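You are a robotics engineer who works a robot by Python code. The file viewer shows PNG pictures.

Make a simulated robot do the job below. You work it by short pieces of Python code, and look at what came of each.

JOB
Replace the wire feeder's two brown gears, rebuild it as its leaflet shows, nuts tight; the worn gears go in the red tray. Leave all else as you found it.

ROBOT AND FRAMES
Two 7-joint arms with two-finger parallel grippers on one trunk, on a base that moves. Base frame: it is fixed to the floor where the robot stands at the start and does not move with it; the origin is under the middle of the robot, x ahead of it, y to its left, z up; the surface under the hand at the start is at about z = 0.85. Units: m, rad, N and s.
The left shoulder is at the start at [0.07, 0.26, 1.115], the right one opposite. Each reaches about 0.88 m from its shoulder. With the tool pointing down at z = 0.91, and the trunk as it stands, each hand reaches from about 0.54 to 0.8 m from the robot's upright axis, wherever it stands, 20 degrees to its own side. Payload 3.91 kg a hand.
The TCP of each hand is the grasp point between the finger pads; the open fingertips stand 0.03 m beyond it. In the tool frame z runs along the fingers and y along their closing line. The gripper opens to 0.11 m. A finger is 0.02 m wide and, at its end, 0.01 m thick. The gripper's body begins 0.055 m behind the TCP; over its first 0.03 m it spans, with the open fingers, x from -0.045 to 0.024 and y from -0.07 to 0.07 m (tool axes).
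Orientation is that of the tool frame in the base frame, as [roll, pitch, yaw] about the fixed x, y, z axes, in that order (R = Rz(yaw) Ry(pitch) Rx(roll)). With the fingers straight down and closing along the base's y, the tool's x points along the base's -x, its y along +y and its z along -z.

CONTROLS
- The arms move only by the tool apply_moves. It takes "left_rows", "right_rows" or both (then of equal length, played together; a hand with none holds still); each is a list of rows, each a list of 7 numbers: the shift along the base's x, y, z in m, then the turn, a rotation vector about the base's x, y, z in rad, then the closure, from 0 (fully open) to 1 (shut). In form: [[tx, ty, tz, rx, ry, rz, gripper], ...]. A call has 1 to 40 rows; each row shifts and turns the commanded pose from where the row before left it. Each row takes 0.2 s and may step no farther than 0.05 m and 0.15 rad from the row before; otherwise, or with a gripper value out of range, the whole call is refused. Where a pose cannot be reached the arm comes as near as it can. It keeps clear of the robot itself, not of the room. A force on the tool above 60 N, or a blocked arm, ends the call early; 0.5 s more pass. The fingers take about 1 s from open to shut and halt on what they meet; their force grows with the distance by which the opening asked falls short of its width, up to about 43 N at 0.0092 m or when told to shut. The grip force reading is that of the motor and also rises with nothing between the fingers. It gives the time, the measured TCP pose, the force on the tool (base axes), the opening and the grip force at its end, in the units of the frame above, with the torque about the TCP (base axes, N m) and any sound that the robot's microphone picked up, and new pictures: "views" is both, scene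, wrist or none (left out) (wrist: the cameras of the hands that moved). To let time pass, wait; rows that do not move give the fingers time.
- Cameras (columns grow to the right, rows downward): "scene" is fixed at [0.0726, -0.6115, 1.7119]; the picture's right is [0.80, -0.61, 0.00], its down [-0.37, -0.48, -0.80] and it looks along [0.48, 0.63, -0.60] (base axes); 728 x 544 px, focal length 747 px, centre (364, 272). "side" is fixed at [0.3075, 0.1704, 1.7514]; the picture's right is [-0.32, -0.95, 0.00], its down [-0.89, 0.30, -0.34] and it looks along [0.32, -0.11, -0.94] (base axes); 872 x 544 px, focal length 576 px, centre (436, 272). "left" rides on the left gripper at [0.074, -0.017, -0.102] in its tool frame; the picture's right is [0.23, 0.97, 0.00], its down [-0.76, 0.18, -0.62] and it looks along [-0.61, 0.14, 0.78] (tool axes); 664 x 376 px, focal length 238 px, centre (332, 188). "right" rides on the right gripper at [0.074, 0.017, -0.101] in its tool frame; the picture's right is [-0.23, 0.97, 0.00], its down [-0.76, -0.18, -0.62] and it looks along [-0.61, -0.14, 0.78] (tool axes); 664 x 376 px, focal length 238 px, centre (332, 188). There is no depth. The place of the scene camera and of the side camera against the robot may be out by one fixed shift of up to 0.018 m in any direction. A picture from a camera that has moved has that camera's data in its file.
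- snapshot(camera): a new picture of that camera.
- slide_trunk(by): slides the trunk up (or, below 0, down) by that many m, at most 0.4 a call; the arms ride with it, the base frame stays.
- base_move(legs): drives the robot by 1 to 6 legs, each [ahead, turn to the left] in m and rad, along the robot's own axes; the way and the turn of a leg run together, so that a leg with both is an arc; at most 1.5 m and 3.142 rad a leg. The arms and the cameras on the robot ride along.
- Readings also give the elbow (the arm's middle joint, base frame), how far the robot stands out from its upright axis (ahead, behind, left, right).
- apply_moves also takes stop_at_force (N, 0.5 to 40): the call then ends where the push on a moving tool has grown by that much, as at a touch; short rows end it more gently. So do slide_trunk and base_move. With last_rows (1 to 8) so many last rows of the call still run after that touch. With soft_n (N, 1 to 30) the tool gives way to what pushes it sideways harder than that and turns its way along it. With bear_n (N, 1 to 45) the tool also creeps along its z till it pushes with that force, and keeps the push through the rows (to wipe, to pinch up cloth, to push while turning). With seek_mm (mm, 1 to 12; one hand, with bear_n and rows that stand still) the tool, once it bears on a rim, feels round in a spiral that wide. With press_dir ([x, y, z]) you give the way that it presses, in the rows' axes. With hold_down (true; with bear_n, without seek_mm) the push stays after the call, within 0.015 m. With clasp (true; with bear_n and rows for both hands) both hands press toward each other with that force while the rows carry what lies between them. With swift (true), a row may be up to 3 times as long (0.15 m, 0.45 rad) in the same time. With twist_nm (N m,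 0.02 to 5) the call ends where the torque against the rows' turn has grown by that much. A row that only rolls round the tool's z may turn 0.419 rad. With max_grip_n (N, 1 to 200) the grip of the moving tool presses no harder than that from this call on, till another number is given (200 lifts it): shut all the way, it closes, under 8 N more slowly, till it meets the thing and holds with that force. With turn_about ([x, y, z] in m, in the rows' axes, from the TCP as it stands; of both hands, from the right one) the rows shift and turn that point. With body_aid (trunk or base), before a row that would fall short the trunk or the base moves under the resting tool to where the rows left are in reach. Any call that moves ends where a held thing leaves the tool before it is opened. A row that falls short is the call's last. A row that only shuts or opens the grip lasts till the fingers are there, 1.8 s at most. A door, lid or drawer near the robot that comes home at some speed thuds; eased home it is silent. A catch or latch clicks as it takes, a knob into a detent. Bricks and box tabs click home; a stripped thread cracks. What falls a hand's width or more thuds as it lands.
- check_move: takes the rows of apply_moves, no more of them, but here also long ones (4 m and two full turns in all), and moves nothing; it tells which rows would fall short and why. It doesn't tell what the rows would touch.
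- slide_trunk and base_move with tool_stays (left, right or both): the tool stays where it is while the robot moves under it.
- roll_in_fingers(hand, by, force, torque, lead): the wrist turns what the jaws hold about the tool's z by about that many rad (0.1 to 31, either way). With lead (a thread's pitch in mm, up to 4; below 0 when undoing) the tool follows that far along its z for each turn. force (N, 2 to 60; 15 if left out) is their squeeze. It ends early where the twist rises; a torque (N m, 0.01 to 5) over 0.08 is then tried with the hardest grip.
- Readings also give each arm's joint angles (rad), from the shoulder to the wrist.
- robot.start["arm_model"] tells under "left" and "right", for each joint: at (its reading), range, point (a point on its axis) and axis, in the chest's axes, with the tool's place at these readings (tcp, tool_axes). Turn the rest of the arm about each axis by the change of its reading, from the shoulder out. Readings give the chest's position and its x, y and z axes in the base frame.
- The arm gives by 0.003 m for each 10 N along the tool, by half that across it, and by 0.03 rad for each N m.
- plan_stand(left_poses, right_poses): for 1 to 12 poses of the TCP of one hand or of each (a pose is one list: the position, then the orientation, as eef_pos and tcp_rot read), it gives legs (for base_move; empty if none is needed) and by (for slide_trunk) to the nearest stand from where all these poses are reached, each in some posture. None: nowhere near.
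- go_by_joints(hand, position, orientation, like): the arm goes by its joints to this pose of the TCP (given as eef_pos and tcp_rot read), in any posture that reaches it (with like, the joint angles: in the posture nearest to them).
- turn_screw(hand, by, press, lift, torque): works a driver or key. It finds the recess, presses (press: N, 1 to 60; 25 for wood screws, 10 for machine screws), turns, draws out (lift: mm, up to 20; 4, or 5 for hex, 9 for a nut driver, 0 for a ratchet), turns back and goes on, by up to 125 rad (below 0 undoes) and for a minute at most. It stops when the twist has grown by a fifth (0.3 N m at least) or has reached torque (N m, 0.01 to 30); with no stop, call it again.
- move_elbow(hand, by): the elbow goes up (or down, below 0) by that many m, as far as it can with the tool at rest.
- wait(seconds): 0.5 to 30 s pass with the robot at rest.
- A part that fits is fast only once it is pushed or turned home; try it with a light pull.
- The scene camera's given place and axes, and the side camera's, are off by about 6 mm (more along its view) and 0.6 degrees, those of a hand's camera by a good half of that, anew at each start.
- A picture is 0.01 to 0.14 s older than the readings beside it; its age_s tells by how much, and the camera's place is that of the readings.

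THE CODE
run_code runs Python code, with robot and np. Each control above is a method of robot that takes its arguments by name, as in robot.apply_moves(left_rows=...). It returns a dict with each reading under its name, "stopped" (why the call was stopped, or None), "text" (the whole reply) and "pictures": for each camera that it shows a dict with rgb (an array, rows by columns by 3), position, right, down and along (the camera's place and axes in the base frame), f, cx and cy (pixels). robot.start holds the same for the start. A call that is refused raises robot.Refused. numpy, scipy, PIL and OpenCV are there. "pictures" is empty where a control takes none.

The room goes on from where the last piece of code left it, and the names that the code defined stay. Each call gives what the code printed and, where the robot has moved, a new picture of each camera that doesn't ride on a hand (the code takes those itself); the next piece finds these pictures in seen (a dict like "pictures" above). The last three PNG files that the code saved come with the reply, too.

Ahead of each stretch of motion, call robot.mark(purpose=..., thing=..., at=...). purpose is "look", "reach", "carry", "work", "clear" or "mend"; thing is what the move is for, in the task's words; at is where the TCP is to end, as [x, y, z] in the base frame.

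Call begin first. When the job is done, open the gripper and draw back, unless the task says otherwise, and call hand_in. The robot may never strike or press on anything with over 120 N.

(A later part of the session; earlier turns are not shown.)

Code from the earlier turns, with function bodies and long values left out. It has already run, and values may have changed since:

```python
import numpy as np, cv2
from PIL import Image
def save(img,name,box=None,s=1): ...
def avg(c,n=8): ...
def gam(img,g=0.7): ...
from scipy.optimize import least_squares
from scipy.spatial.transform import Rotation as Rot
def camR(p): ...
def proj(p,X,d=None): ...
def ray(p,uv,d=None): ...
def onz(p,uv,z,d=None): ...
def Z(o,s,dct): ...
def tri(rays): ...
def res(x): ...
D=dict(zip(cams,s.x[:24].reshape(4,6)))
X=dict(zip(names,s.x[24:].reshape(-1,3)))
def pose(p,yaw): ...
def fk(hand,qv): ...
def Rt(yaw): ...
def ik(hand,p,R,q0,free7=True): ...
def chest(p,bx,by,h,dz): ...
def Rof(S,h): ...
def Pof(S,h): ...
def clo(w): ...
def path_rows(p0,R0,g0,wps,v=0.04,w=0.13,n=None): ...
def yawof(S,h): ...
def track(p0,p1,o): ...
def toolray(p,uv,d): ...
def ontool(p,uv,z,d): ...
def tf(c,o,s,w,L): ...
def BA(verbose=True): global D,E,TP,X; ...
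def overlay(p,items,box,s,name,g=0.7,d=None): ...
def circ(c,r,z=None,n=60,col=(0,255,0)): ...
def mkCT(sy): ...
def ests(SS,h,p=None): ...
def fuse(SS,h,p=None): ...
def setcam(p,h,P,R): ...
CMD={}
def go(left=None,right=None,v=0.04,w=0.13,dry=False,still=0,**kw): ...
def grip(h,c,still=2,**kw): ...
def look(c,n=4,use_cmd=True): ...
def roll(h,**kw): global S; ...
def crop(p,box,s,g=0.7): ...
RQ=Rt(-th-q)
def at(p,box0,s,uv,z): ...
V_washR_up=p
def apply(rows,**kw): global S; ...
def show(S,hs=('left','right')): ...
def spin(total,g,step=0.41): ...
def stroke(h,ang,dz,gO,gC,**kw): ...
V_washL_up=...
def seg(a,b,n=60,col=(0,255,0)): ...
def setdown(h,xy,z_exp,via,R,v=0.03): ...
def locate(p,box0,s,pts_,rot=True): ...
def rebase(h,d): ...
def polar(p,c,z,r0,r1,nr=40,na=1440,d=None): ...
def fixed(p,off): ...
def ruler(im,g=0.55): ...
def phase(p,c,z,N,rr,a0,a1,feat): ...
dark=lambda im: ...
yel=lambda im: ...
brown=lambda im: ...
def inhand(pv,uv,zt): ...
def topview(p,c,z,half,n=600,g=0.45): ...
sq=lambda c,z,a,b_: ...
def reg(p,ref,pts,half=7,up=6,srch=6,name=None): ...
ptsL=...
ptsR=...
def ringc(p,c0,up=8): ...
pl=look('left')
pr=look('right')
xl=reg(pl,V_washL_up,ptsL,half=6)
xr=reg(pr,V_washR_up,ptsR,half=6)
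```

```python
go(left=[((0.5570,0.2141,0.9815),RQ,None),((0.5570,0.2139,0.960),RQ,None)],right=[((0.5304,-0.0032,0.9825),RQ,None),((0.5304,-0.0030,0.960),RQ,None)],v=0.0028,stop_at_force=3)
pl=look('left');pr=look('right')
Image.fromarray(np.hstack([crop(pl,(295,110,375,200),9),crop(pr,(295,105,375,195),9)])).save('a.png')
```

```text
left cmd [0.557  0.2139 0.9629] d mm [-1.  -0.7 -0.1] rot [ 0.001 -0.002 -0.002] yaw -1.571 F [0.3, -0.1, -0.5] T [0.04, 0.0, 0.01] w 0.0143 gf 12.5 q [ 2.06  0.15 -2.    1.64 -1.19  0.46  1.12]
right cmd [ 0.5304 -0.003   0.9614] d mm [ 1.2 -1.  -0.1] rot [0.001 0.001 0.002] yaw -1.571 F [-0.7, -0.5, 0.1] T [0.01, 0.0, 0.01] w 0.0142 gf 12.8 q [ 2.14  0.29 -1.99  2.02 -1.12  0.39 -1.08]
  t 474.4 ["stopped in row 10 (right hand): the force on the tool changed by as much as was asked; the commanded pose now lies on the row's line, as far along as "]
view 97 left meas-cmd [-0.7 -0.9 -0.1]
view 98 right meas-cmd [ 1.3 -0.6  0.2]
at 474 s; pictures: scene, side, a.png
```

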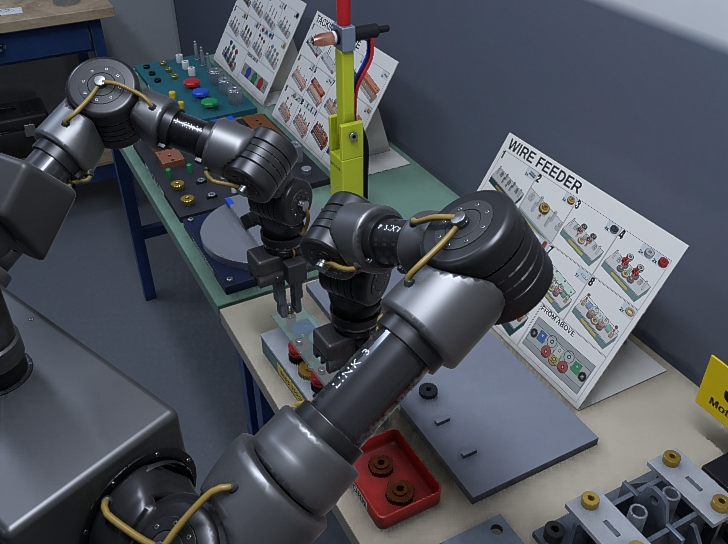

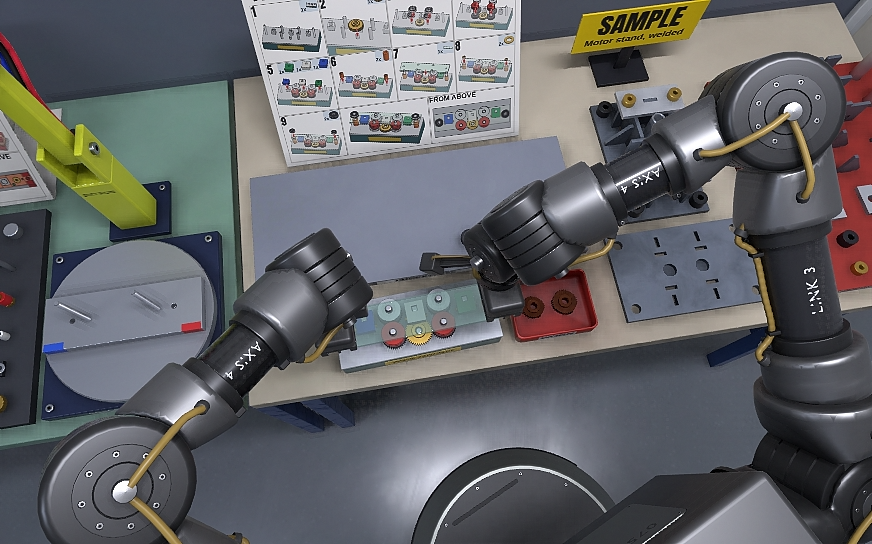

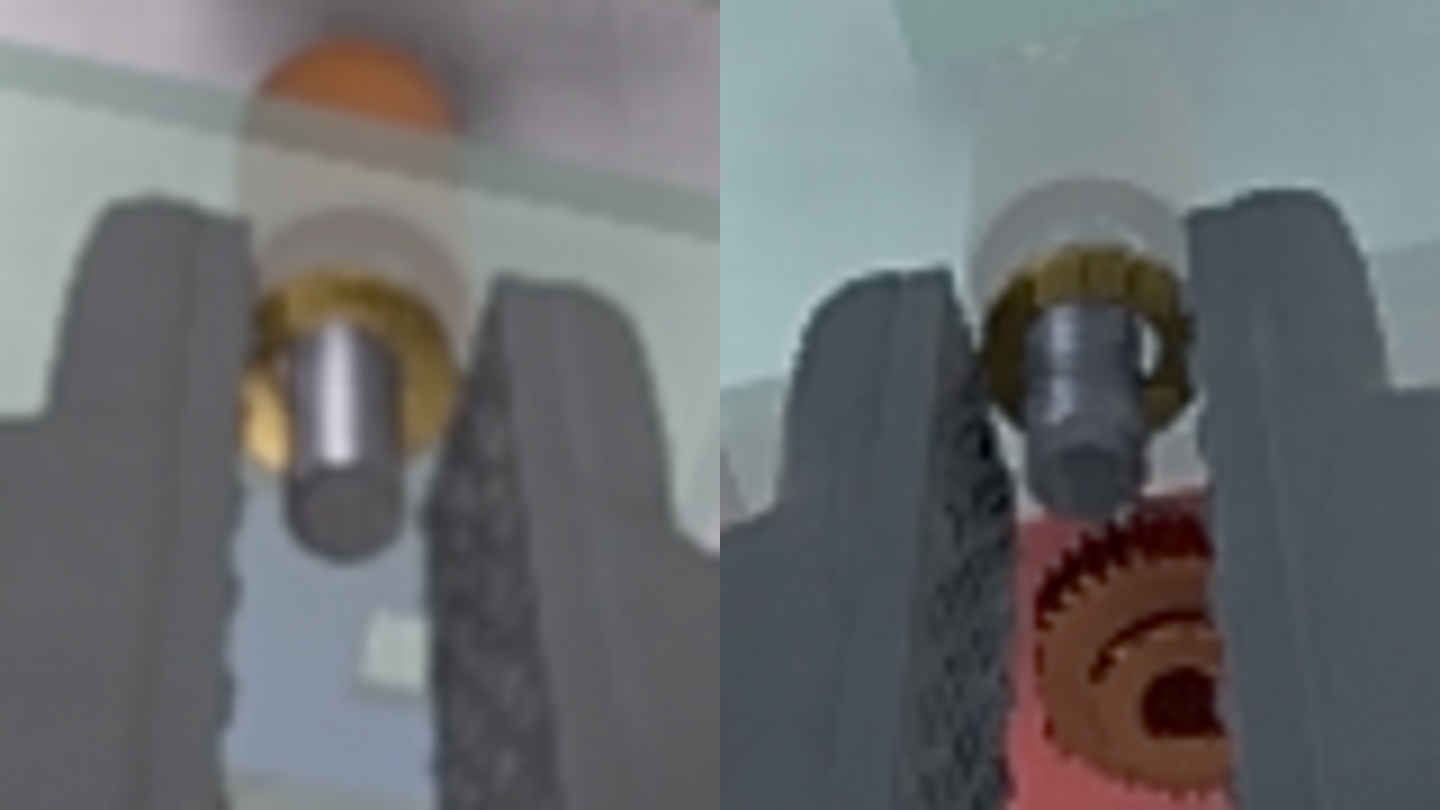

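```python
robot.mark(purpose="clear",thing="brass washers",at=[0.5304,-0.003,0.995])
apply({'left':[[0,0,0,0,0,0,clo(0.024)]],'right':[[0,0,0,0,0,0,clo(0.024)]]})
go(left=[((0.5570,0.2139,0.993),RQ,clo(0.03))],right=[((0.5304,-0.003,0.993),RQ,clo(0.03))],v=0.02)
pl2=look('left',3);pr2=look('right',3)
robot.mark(purpose="reach",thing="knurled nuts",at=[0.6577,-0.0208,0.902])
go(left=[((0.62,0.233,0.995),RQ,clo(0.036)),((0.69,0.255,0.955),RQ,clo(0.042)),((0.69,0.255,0.92),RQ,clo(0.042))],
   right=[((0.595,-0.012,0.995),RQ,clo(0.036)),((0.6570,-0.0208,0.955),RQ,clo(0.042)),((0.6570,-0.0208,0.92),RQ,clo(0.042))],v=0.03)
pl=look('left');pr=look('right')
Image.fromarray(np.hstack([crop(pl2,(285,80,385,190),7),crop(pr2,(285,80,385,190),7)])).save('a.png')
overlay(pl,[circ((0.69,0.255),0.0145,0.8814),circ((0.69,0.255),0.0045,0.8814)],(270,80,400,200),7,'b.png')
overlay(pr,[circ((0.657,-0.0208),0.0145,0.8822),circ((0.657,-0.0208),0.0045,0.8822)],(270,80,400,200),7,'c.png')
```

```text
left cmd [0.557  0.2139 0.9629] d mm [-0.5 -2.1 -0.5] rot [ 0.001 -0.002 -0.   ] yaw -1.571 F [-0.04, -0.55, 0.08] T [-0.01, -0.02, -0.03] w 0.024 gf 0.1 q [ 2.06  0.14 -2.    1.64 -1.19  0.46  1.12]
right cmd [ 0.5304 -0.003   0.9614] d mm [ 1.4 -1.1 -0.1] rot [0.001 0.001 0.002] yaw -1.571 F [-0.14, 0.06, 0.54] T [-0.02, 0.0, -0.03] w 0.0243 gf 0.0 q [ 2.14  0.29 -1.99  2.02 -1.12  0.39 -1.08]
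  t 475.0 []
left cmd [0.557  0.2139 0.993 ] d mm [-1.6 -2.1  0.7] rot [ 0.001 -0.002 -0.   ] yaw -1.571 F [0.3, 0.0, -0.5] T [-0.01, 0.01, 0.0] w 0.0302 gf 0.0 q [ 2.11  0.15 -1.97  1.62 -1.23  0.52  1.1 ]
right cmd [ 0.5304 -0.003   0.993 ] d mm [ 1.2 -1.1  0.5] rot [-0.     0.001  0.003] yaw -1.571 F [-0.1, 0.4, 0.2] T [-0.03, -0.01, 0.02] w 0.0303 gf 0.0 q [ 2.2   0.3  -1.96  2.   -1.14  0.46 -1.1 ]
  t 476.1 []
view 99 left meas-cmd [-1.3 -2.4  0.2]
view 100 right meas-cmd [ 1.1 -1.1  0.6]
left cmd [0.69  0.255 0.92 ] d mm [-0.1 -1.5 -0.2] rot [ 0.002 -0.006 -0.   ] yaw -1.571 F [-0.3, -0.1, 1.1] T [-0.01, -0.01, 0.01] w 0.0411 gf 0.0 q [ 1.87 -0.14 -2.36  0.78 -1.15  0.78  0.61]
right cmd [ 0.657  -0.0208  0.92  ] d mm [-0.3 -0.2  0.4] rot [-0.     0.003  0.003] yaw -1.571 F [0.1, -0.2, -0.2] T [-0.02, -0.02, 0.02] w 0.042 gf 0.2 q [ 2.02  0.26 -2.18  1.56 -1.09  0.44 -1.52]
  t 478.4 []
view 101 left meas-cmd [ 0.2 -2.3  0. ]
view 102 right meas-cmd [0.1 0.1 0.8]
at 478 s; pictures: scene, side, a.png, b.png, c.png
```

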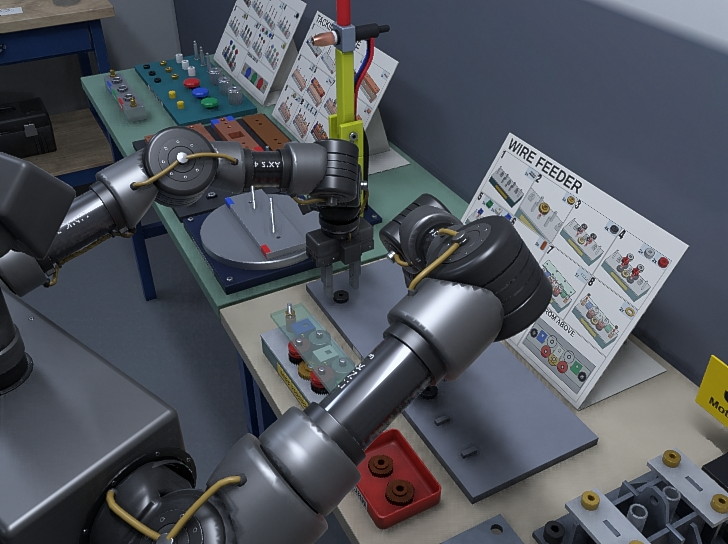

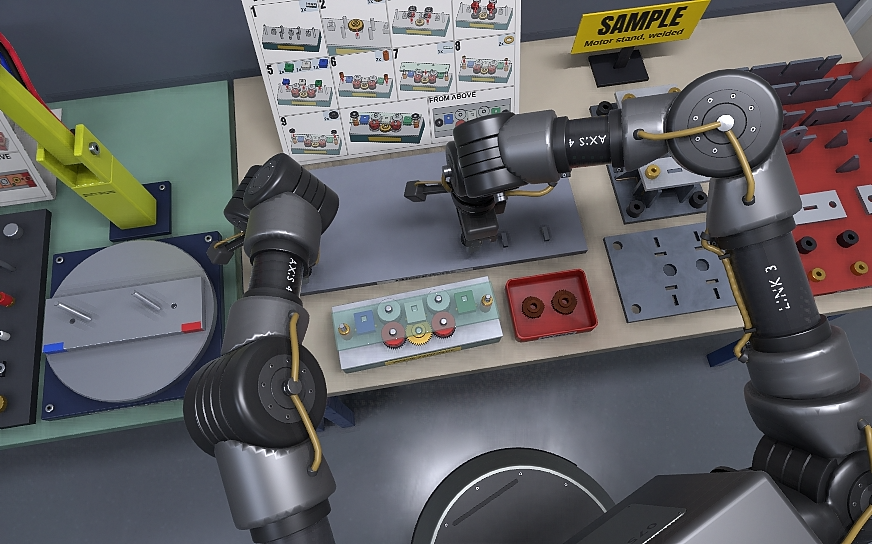

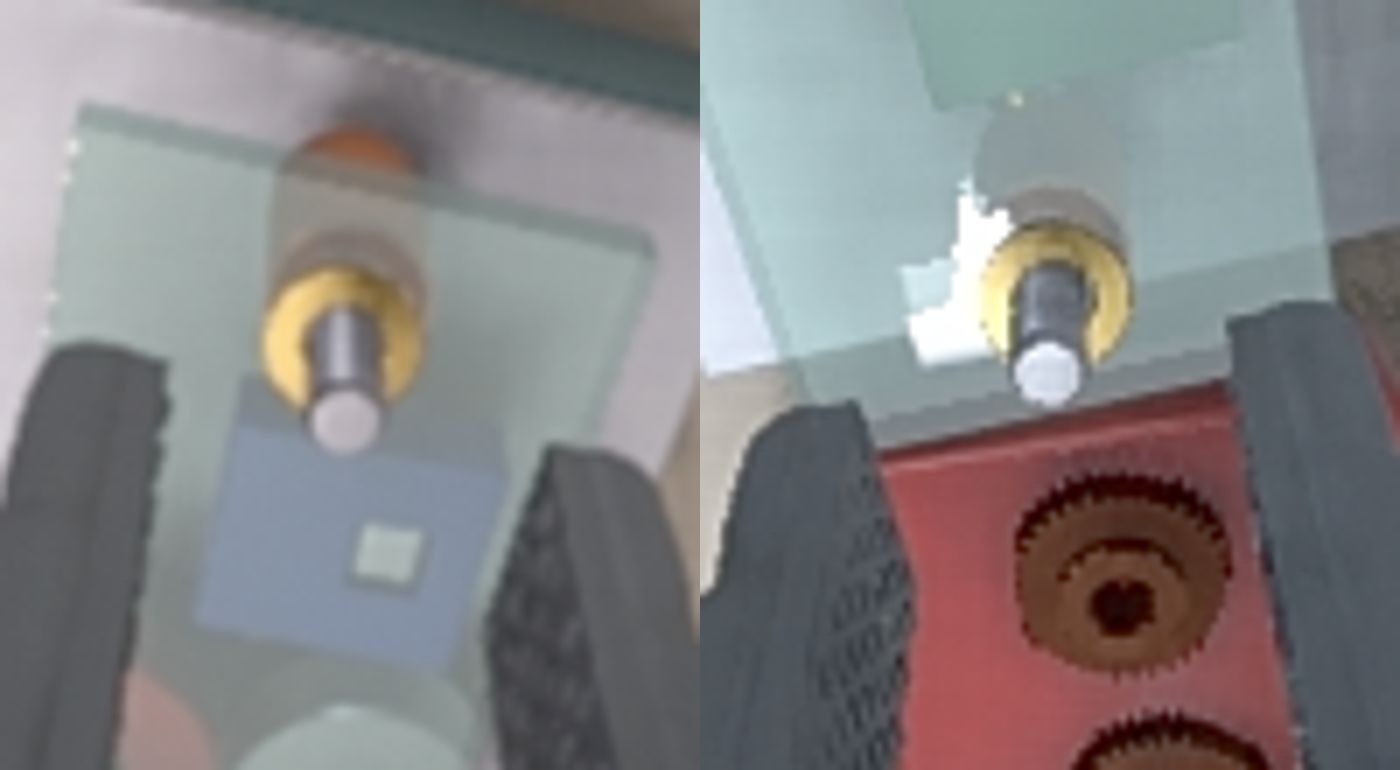

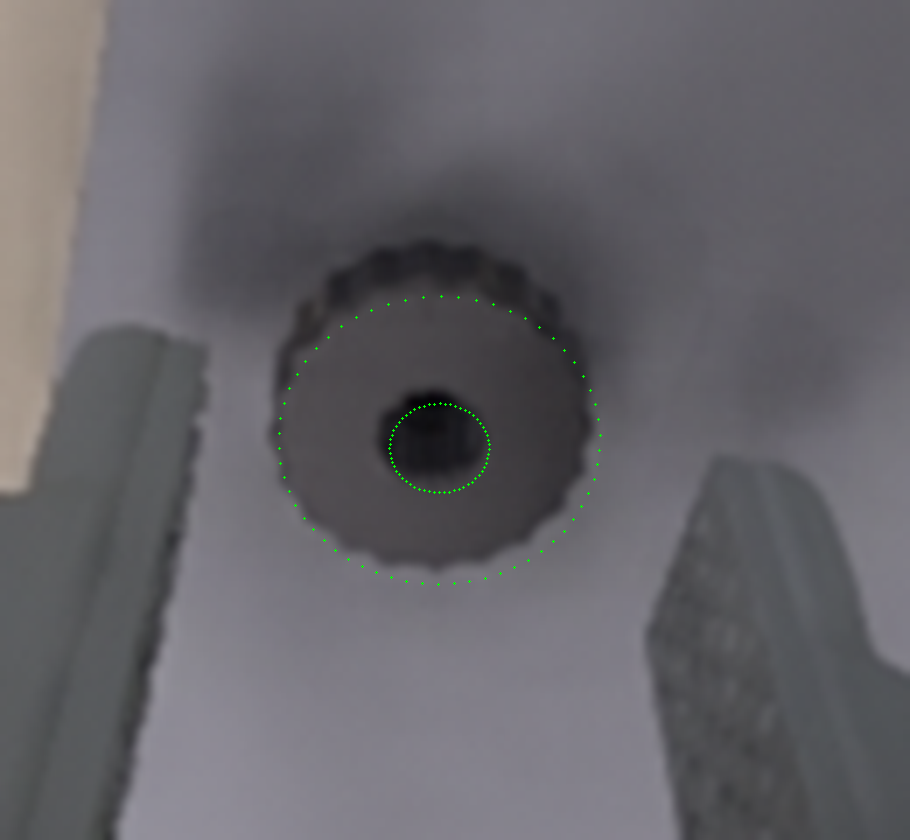

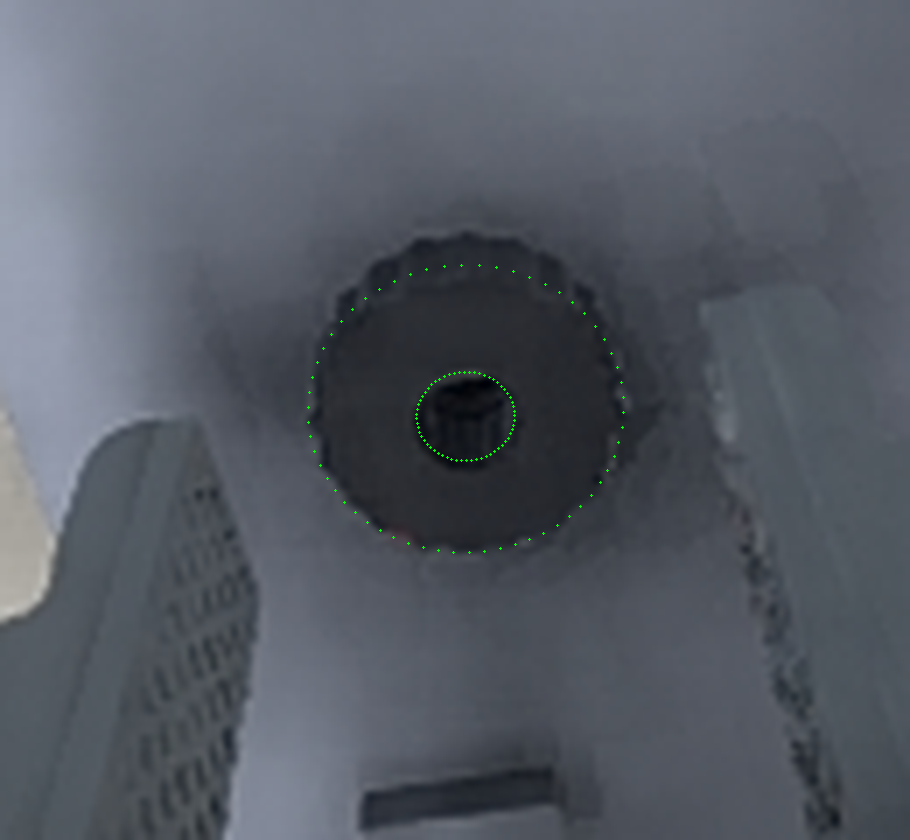

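```python
nL=at(pl,(270,80),7,(430,432),0.8812);nR=at(pr,(270,80),7,(468,422),0.8815);print(nL,nR)
go(left=[((nL[0],nL[1]-0.0003,0.9014),RQ,None)],right=[((nR[0],nR[1],0.9018),RQ,None)],v=0.008)
pl=look('left');pr=look('right')
overlay(pl,[circ(CMD['left'][0],0.0145,0.8812),circ(CMD['left'][0],0.0045,0.8812)],(270,100,400,220),7,'b.png')
overlay(pr,[circ(CMD['right'][0],0.0145,0.8815),circ(CMD['right'][0],0.0045,0.8815)],(270,100,400,220),7,'c.png')
```

```text
[0.689  0.2565 0.8812] [ 0.6569 -0.0217  0.8815]
left cmd [0.689  0.2562 0.9014] d mm [-1.2 -0.  -0.1] rot [ 0.002 -0.007 -0.001] yaw -1.571 F [-0.5, -0.8, 0.0] T [0.05, 0.0, -0.02] w 0.0411 gf 0.1 q [ 1.85 -0.12 -2.33  0.81 -1.14  0.73  0.63]
right cmd [ 0.6569 -0.0217  0.9018] d mm [ 1.  -0.2  1.9] rot [0.001 0.003 0.004] yaw -1.571 F [0.6, -0.4, -0.1] T [0.0, -0.01, 0.01] w 0.042 gf 0.0 q [ 1.99  0.26 -2.18  1.56 -1.08  0.41 -1.52]
  t 479.5 []
view 103 left meas-cmd [-1.1 -0.8 -0.2]
view 104 right meas-cmd [ 1.6 -0.1  1.6]
at 480 s; pictures: scene, side, b.png, c.png
```

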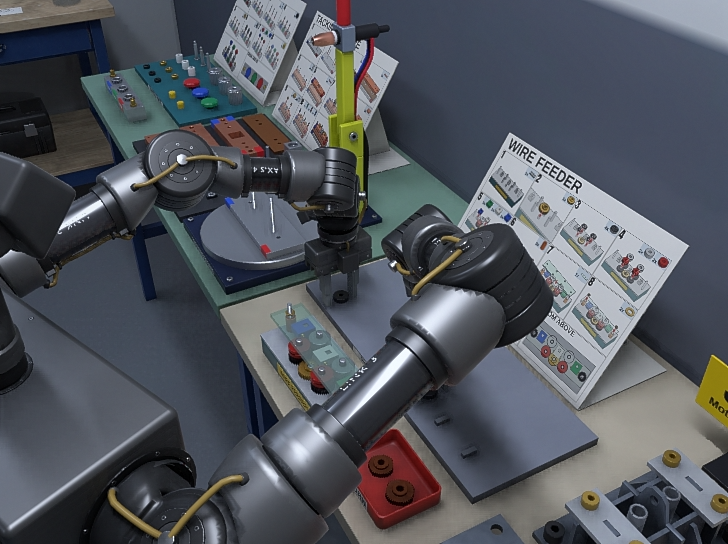

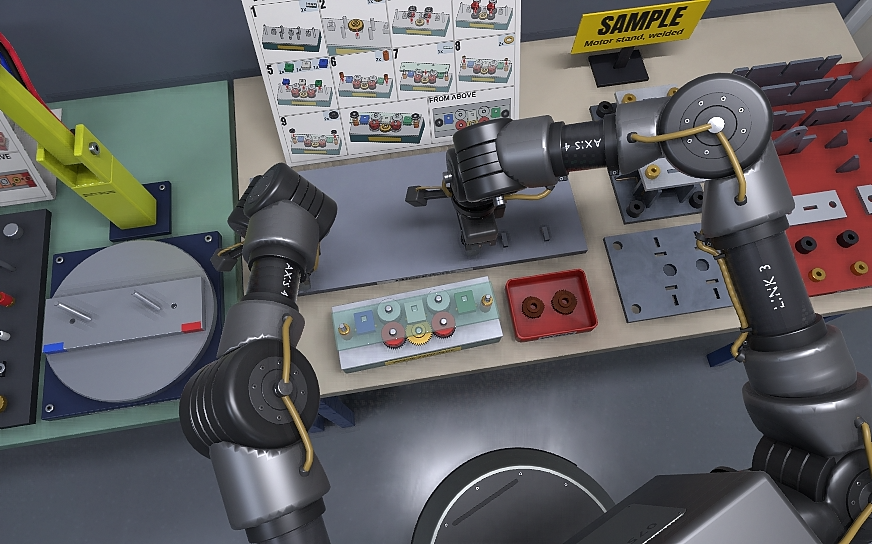

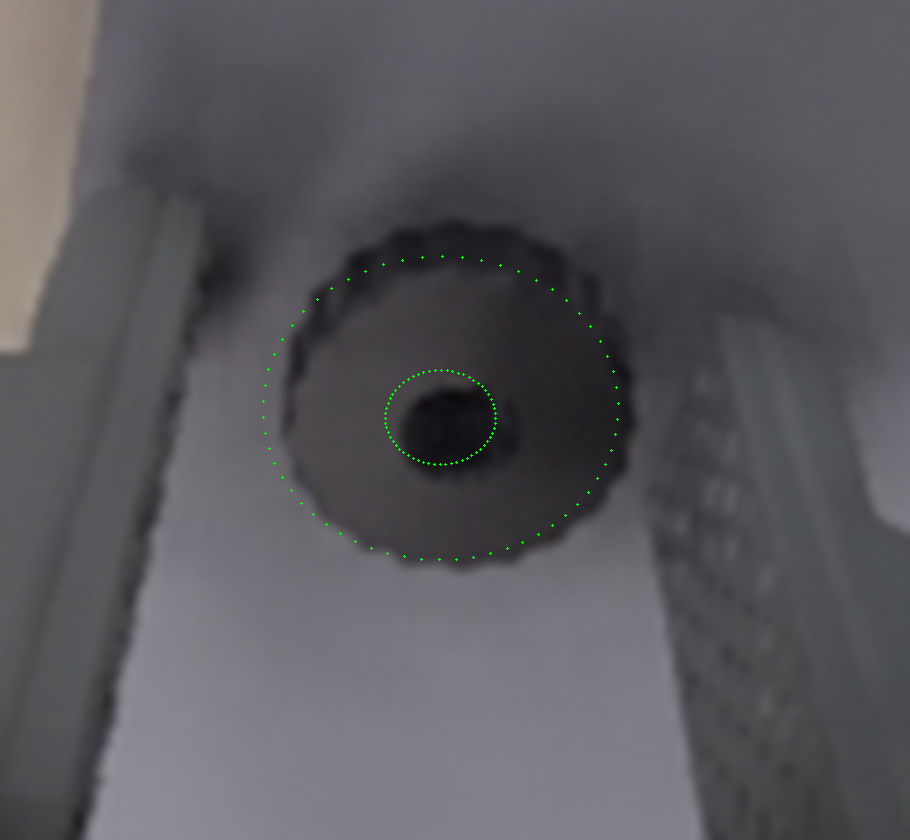

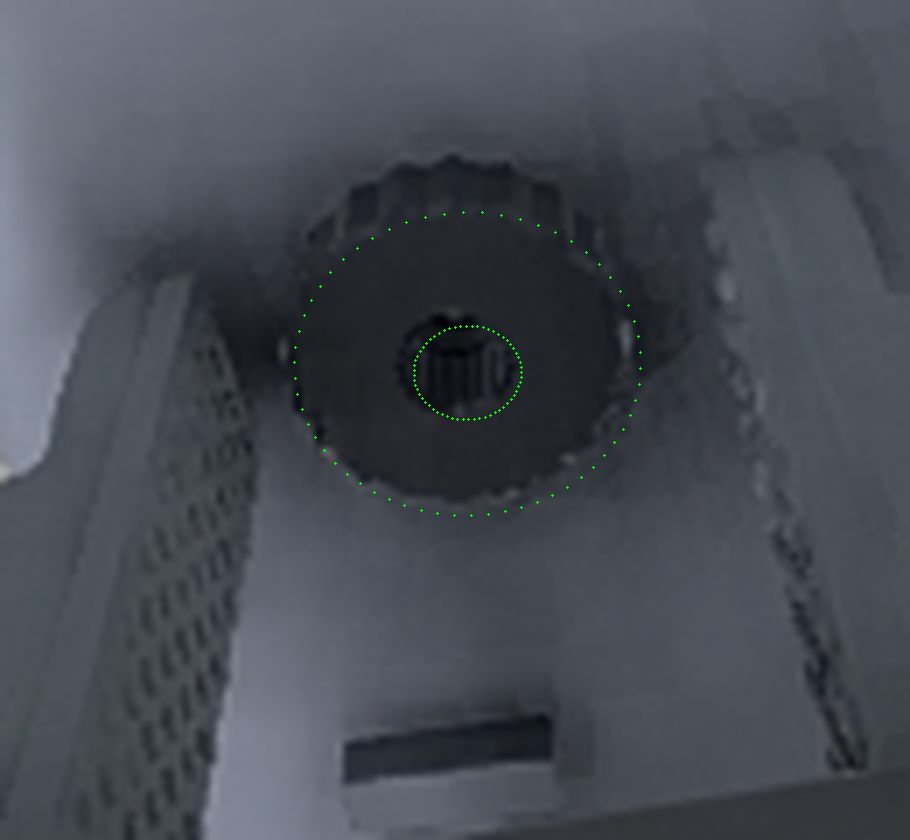

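```python
nL=at(pl,(270,100),7,(458,433),0.8813);nR=at(pr,(270,100),7,(456,361),0.8815-0.0015);print(nL,nR)
dl=nL-CMD['left'][0];dr=nR-CMD['right'][0]
apply({'left':[[dl[0]*0.8,dl[1]*0.8,0,0,0,0,clo(0.036)],[0,0,0,0,0,0,1.0],[0,0,0,0,0,0,1.0]],'right':[[dr[0]*0.8,dr[1]*0.8,-0.0005,0,0,0,clo(0.036)],[0,0,0,0,0,0,1.0],[0,0,0,0,0,0,1.0]]},max_grip_n=22)
pl=look('left');pr=look('right')
overlay(pl,[circ(CMD['left'][0],0.0145,0.8812),circ(CMD['left'][0],0.0045,0.8812)],(270,100,400,220),7,'b.png')
overlay(pr,[circ(CMD['right'][0],0.0145,0.8812),circ(CMD['right'][0],0.0045,0.8812)],(270,100,400,220),7,'c.png')
```

```text
[0.6905 0.255  0.8813] [ 0.6561 -0.021   0.88  ]
left cmd [0.6902 0.2553 0.9014] d mm [-1.6 -1.1 -0.3] rot [ 0.002 -0.004 -0.001] yaw -1.571 F [-0.1, 0.23, 0.7] T [-0.03, 0.02, -0.02] w 0.0287 gf 19.7 q [ 1.84 -0.13 -2.34  0.79 -1.14  0.74  0.62]
right cmd [ 0.6563 -0.0211  0.9013] d mm [ 0.9 -1.   0.2] rot [-0.     0.004  0.004] yaw -1.571 F [-0.34, 0.44, -0.13] T [0.0, 0.02, 0.04] w 0.0286 gf 20.1 q [ 1.99  0.26 -2.18  1.56 -1.08  0.41 -1.51]
  t 480.8 []
view 105 left meas-cmd [-1.4 -1.3 -0.3]
view 106 right meas-cmd [ 1.2 -0.5  0.7]
at 481 s; pictures: scene, side, b.png, c.png
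```

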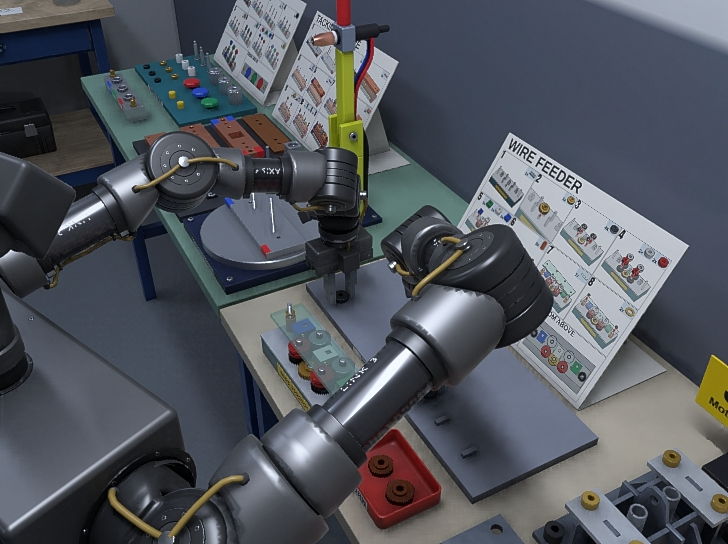

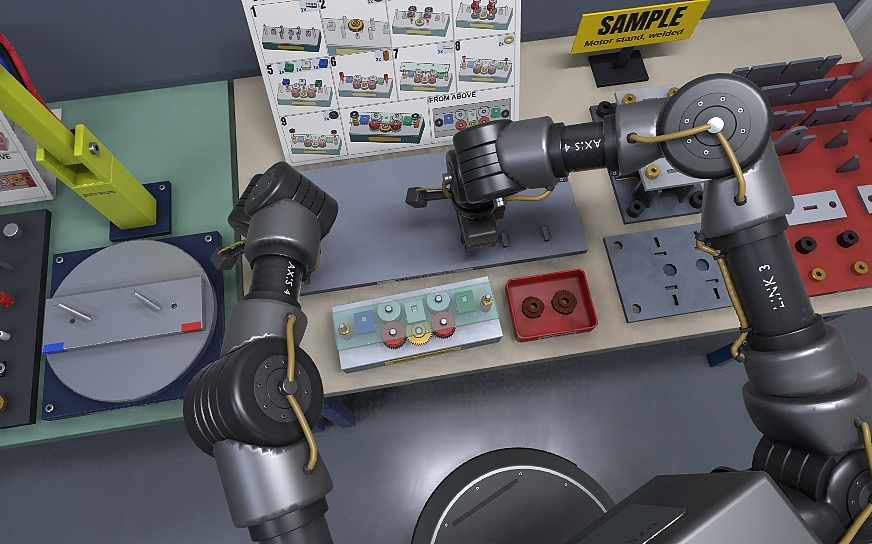

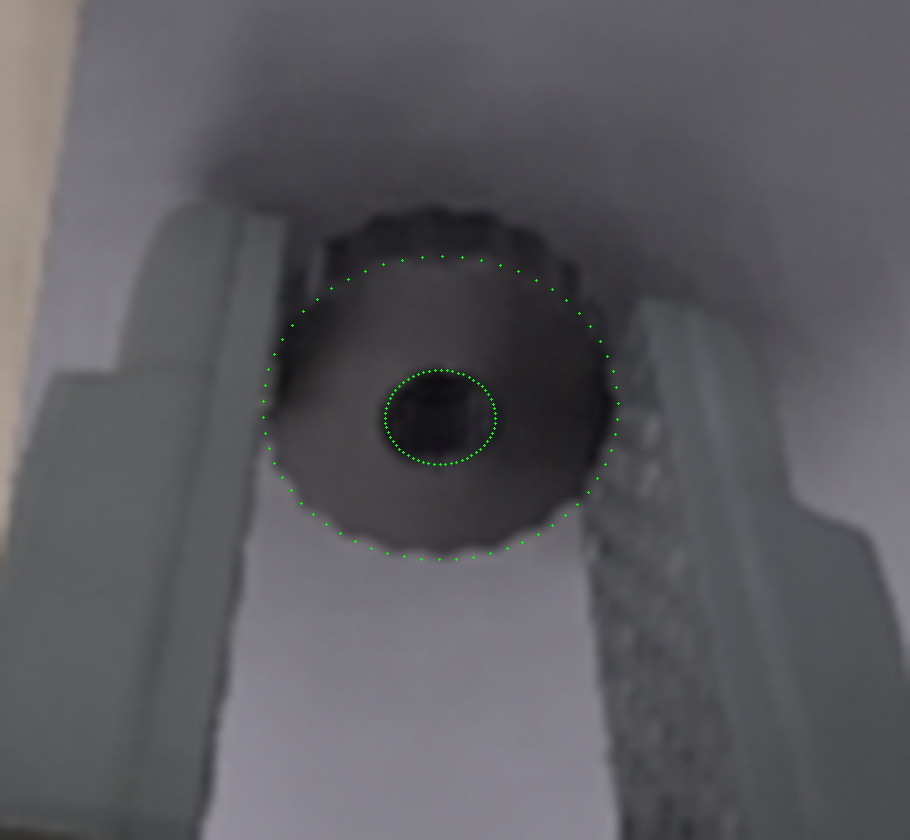

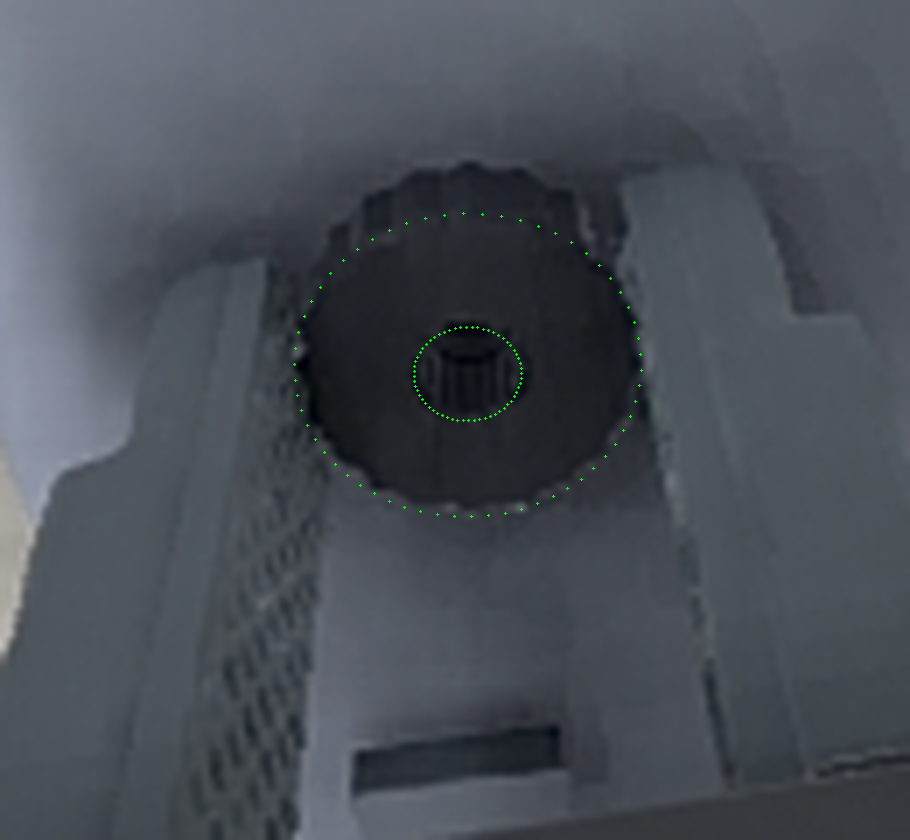

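```python
sL=at(pl2,(285,80),7,(345,421),0.951-0.0002);sR=at(pr2,(285,80),7,(347,371),0.9507-0.0006);print(sL,sR)
robot.mark(purpose="carry",thing="knurled nuts",at=[0.5304,-0.002,0.973])
go(left=[((0.6902,0.2553,0.935),RQ,None),((0.645,0.241,1.003),RQ,None),((0.566,0.217,1.004),RQ,None),((0.5572,0.2144,0.991),RQ,None)],
   right=[((0.6563,-0.0211,0.935),RQ,None),((0.615,-0.015,1.003),RQ,None),((0.54,-0.0035,1.004),RQ,None),((0.5301,-0.0022,0.991),RQ,None)],v=0.025)
pl=look('left');pr=look('right')
ptsL2=[at(pl2,(150,20),3,tuple((proj(pl2,np.array([P_]),D['left'])[0]-(150,20))*3),P_[2]) for P_ in ptsL]
xl=reg(pl,pl2,[ptsL[0],ptsL[1],ptsL[3],X['cFL'],ptsL[2]],half=6);xr=reg(pr,pr2,ptsR[:5],half=6)
print('L off',(pl['P']+xl[:3]-sL)*1000,'R off',(pr['P']+xr[:3]-sR)*1000)
Image.fromarray(np.hstack([crop(pl,(285,80,385,190),7),crop(pr,(285,80,385,190),7)])).save('a.png')
```

```text
[0.5579 0.2149 0.9508] [ 0.53   -0.0005  0.9501]
left cmd [0.5572 0.2144 0.991 ] d mm [-0.2 -1.9  0.8] rot [ 0.002 -0.005 -0.001] yaw -1.571 F [0.3, -0.2, 0.4] T [0.01, 0.0, -0.03] w 0.0287 gf 20.0 q [ 2.13  0.14 -2.    1.62 -1.2   0.52  1.1 ]
right cmd [ 0.5301 -0.0022  0.991 ] d mm [-0.5 -2.3  2.2] rot [0.001 0.003 0.003] yaw -1.571 F [-0.1, -0.2, -0.8] T [0.01, 0.01, 0.01] w 0.0286 gf 20.0 q [ 2.19  0.3  -1.95  2.01 -1.15  0.46 -1.1 ]
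  t 483.3 []
view 107 left meas-cmd [-0.2 -2.1  0.6]
view 108 right meas-cmd [ 0.  -1.9  2.4]
[274.  73.] [-2.42  0.47] 0.99
[394. 100.] [-1.93  0.38] 0.99
[284.  63.] [-1.92  0.21] 1.0
[294. 101.] [-2.8   0.53] 0.95
[334. 201.] [-2.06  0.4 ] 0.99
offset vs ref frame mm [ 1.49  0.28 -0.38] meas [1.09 0.34 0.38] rot [-0.0009  0.0018  0.0009] res [ 0.  -0.1 -0.2 -0.  -0.2  0.2  0.2 -0.1  0.2  0.1]
[343.  68.] [ 1.25 -2.77] 0.91
[287. 133.] [ 1.14 -2.31] 0.99
[397. 110.] [ 0.98 -1.96] 0.98
[319.  95.] [ 1.31 -3.03] 0.98
offset vs ref frame mm [-0.99 -1.06  1.71] meas [-1.03 -0.75  1.78] rot [ 0.0005  0.0002 -0.0005] res [ 0.1 -0.  -0.1 -0.1 -0.1 -0.1 -0.   0.2]
L off [ 0.8353 -0.2618 39.8229] R off [-0.8622 -2.7346 42.6134]
at 483 s; pictures: scene, side, a.png
```

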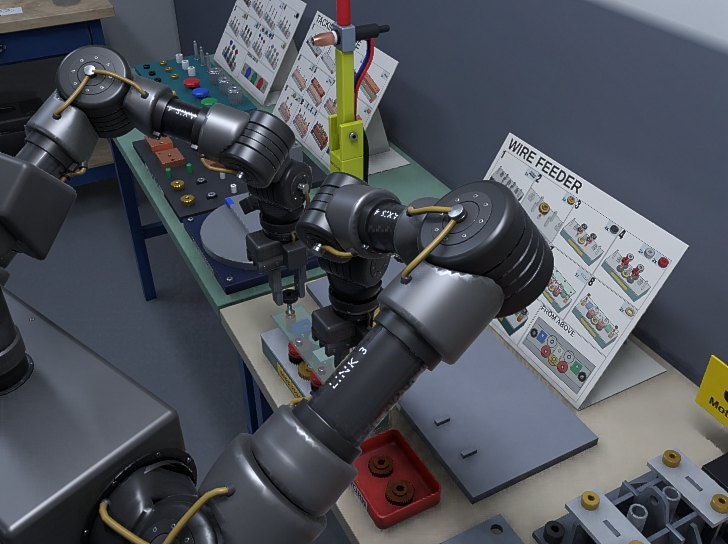

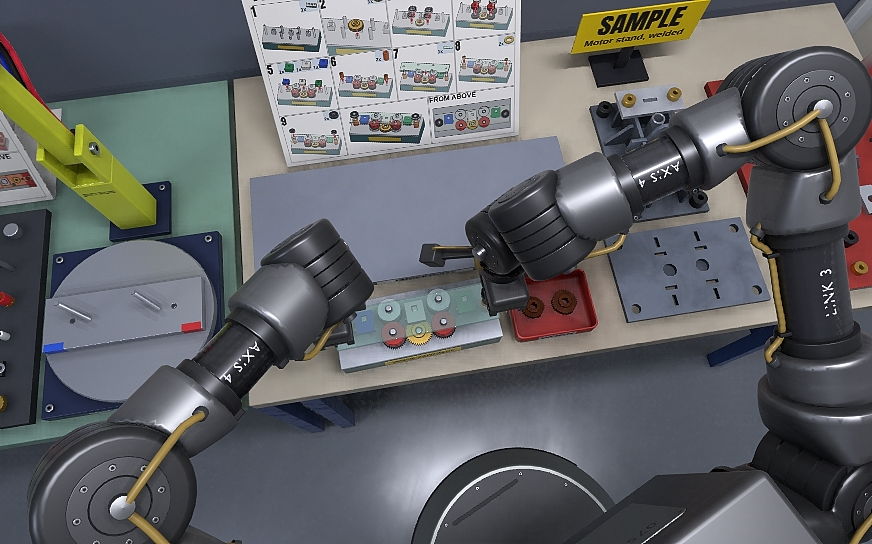

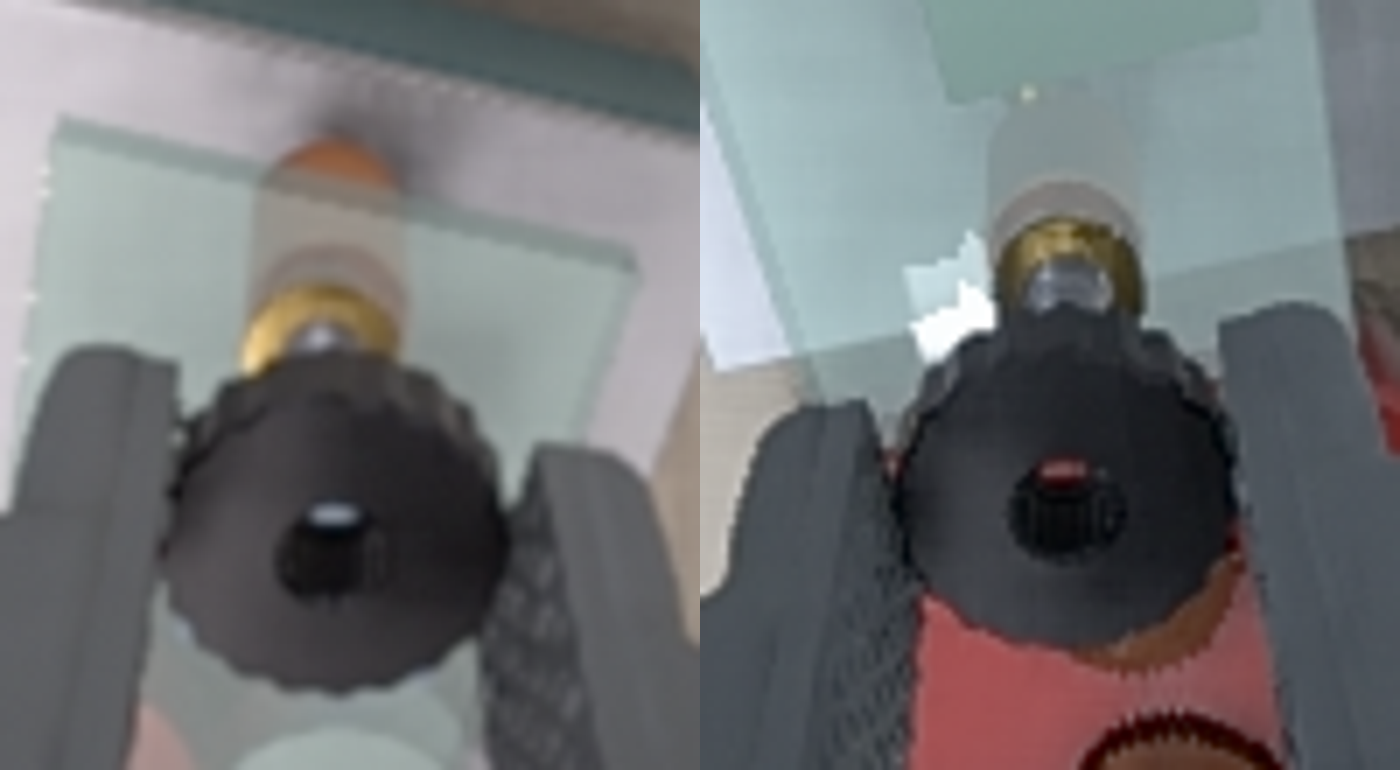

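```python
go(left=[((0.5568,0.2144,0.988),RQ,None)],right=[((0.5306,-0.0002,0.9875),RQ,None)],v=0.003,stop_at_force=3)
def nutoff():
    global pl,pr
    pl=look('left');pr=look('right')
    xl=reg(pl,pl2,[ptsL[0],ptsL[1],ptsL[3],X['cFL'],ptsL[2]],half=6);xr=reg(pr,pr2,ptsR[:5],half=6)
    print('L off',(pl['P']+xl[:3]-sL)*1000+[-0.4,0.2,0],'R off',(pr['P']+xr[:3]-sR)*1000+[0.1,0.1,0])
    Image.fromarray(np.hstack([crop(pl,(285,80,385,190),7),crop(pr,(285,80,385,190),7)])).save('a.png')
nutoff()
```

```text
left cmd [0.5568 0.2144 0.988 ] d mm [-0.7 -0.8  0.7] rot [ 0.001 -0.005  0.   ] yaw -1.571 F [0.3, 0.3, -0.6] T [-0.03, 0.0, -0.01] w 0.0287 gf 20.6 q [ 2.12  0.14 -2.    1.63 -1.19  0.52  1.11]
right cmd [ 0.5306 -0.0002  0.9875] d mm [ 0.3 -1.4  1.5] rot [-0.     0.003  0.004] yaw -1.571 F [0.3, -0.5, -0.9] T [-0.01, 0.04, -0.01] w 0.0286 gf 20.9 q [ 2.18  0.29 -1.96  2.   -1.15  0.45 -1.1 ]
  t 484.3 []
view 109 left meas-cmd [-0.7 -1.3  1. ]
view 110 right meas-cmd [ 0.4 -1.1  1.6]
[274.  73.] [-1.03  0.7 ] 0.99
[394. 100.] [-1.37  0.51] 0.99
[284.  63.] [-1.5   0.87] 0.99
[294. 101.] [-1.68  0.32] 0.94
[334. 201.] [-1.2   0.18] 0.99
offset vs ref frame mm [0.73 0.45 0.36] meas [0.58 1.08 0.81] rot [ 0.0008  0.0008 -0.    ] res [-0.3 -0.  -0.3 -0.1  0.2 -0.2  0.3  0.2  0.   0. ]
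[343.  68.] [ 1.66 -1.8 ] 0.8
[287. 133.] [ 0.89 -1.67] 0.96
[397. 110.] [ 1.42 -1.58] 0.98
[319.  95.] [ 1.64 -2.18] 0.93
offset vs ref frame mm [-1.23 -0.81  0.53] meas [-0.64  0.07  0.91] rot [-0.0002 -0.0004 -0.0002] res [ 0.1 -0.1 -0.   0.1 -0.1  0. ]
L off [-0.7235  0.1009 37.5645] R off [-0.5002 -0.3873 37.9294]
at 484 s; pictures: scene, side, a.png
```

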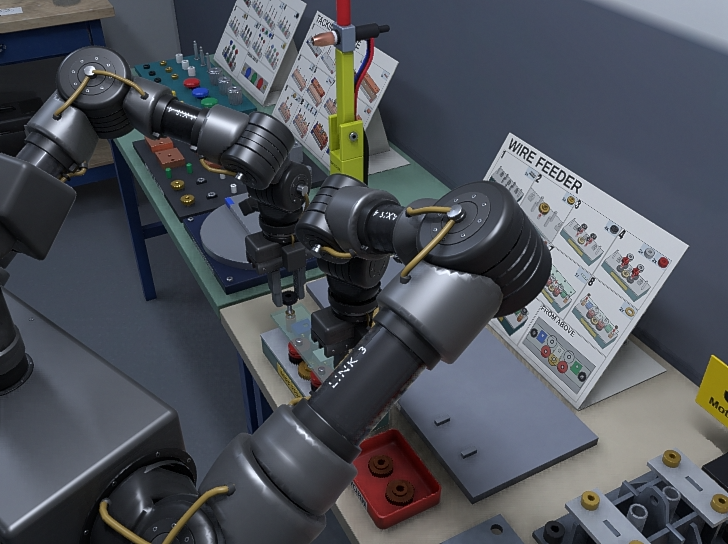

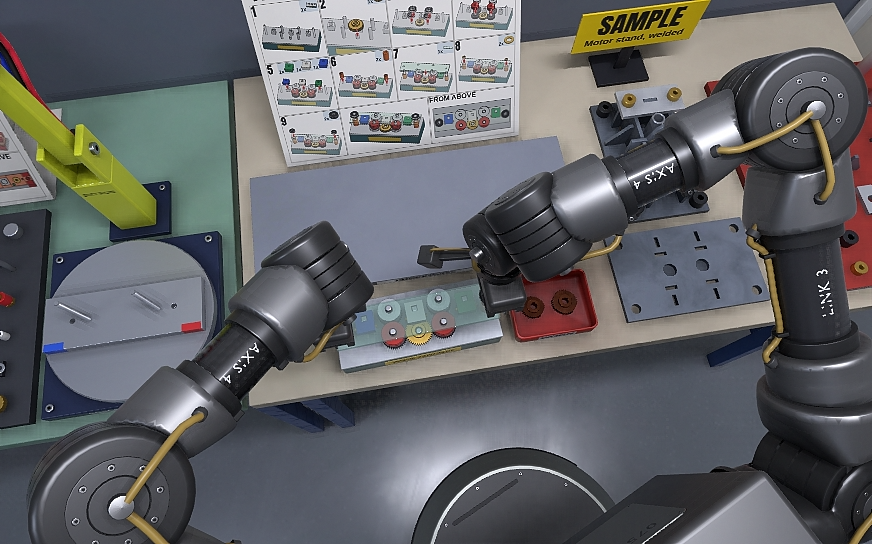

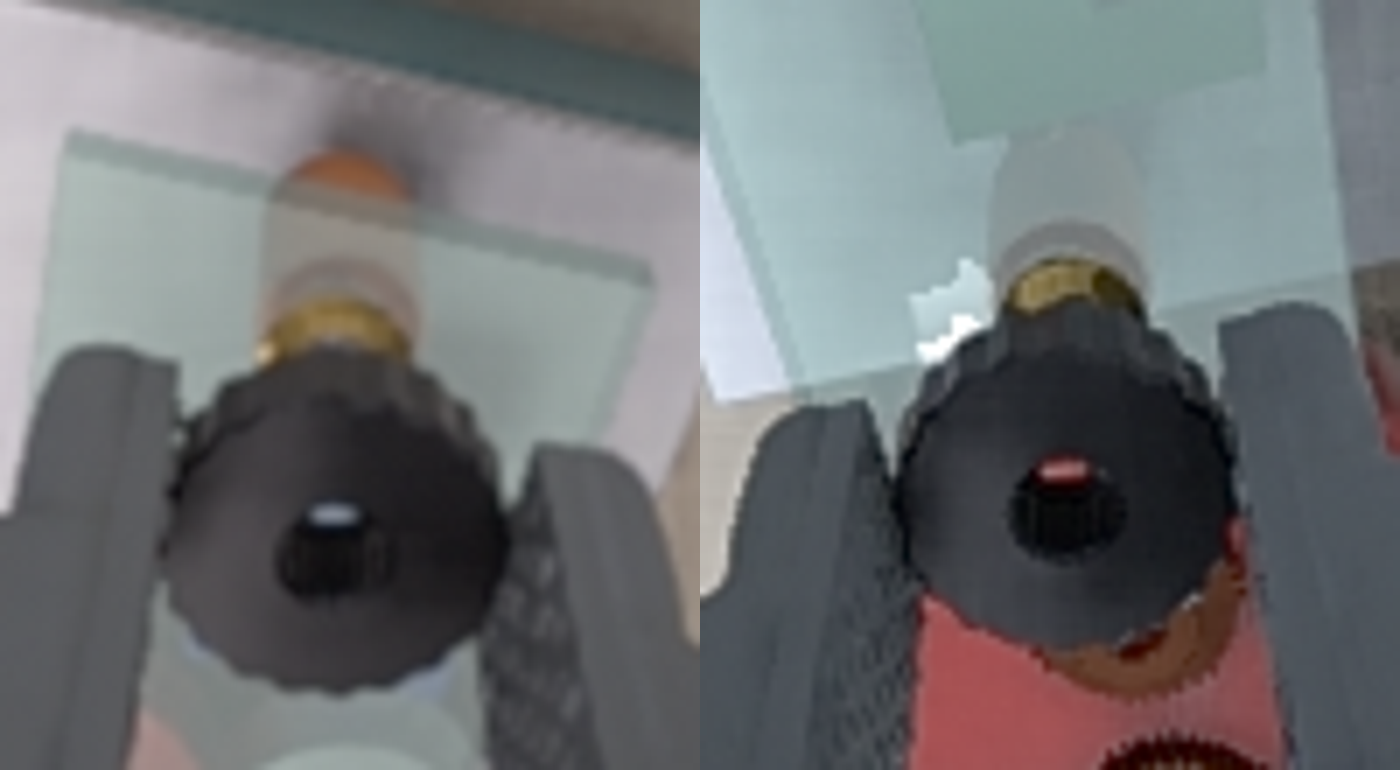

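```python
go(left=[((0.5573,0.2144,0.986),RQ,None),((0.5573,0.2144,0.970),RQ,None)],right=[((0.5308,-0.0002,0.9855),RQ,None),((0.5307,-0.0005,0.970),RQ,None)],v=0.0025,stop_at_force=4)
nutoff()
```

```text
left cmd [0.5573 0.2144 0.9737] d mm [-0.6 -1.1 -0. ] rot [ 0.001 -0.004 -0.   ] yaw -1.571 F [-0.7, 0.1, 0.6] T [-0.02, 0.05, -0.03] w 0.0287 gf 20.1 q [ 2.09  0.14 -2.01  1.63 -1.18  0.49  1.11]
right cmd [ 0.5307 -0.0004  0.9749] d mm [ 0.9 -0.8  0. ] rot [-0.001  0.003  0.004] yaw -1.571 F [-0.6, 1.1, -1.7] T [-0.02, -0.02, 0.03] w 0.0285 gf 20.3 q [ 2.15  0.29 -1.96  2.01 -1.14  0.42 -1.09]
  t 486.5 ["stopped in row 9 (left hand): the force on the tool changed by as much as was asked; the commanded pose now lies on the row's line, as far along as th"]
view 111 left meas-cmd [-0.2 -1.2  0.2]
view 112 right meas-cmd [ 1.2 -0.4 -0.2]
[274.  73.] [-0.82  1.05] 0.99
[394. 100.] [-1.4   0.66] 0.99
[284.  63.] [-0.75  0.91] 0.99
[294. 101.] [-0.99 -0.03] 0.92
[334. 201.] [-1.07  0.24] 0.99
offset vs ref frame mm [0.54 0.6  0.54] meas [ 1.07  1.22 -0.03] rot [0.0011 0.0016 0.0008] res [-0.  -0.2 -0.1 -0.  -0.1 -0.   0.   0.7  0.1 -0.1]
[343.  68.] [ 1.88 -0.18] 0.67
[287. 133.] [0.4  0.03] 0.96
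[397. 110.] [1.41 0.18] 0.97
[319.  95.] [ 1.33 -0.01] 0.93
offset vs ref frame mm [-0.74 -0.04 -1.08] meas [ 0.13  0.73 -0.82] rot [-0.0004 -0.0006 -0.0002] res [ 0.2 -0.1 -0.   0.1 -0.2 -0. ]
L off [-0.4126  0.2588 23.3999] R off [ 0.126   0.1834 23.6948]
at 487 s; pictures: scene, side, a.png
```

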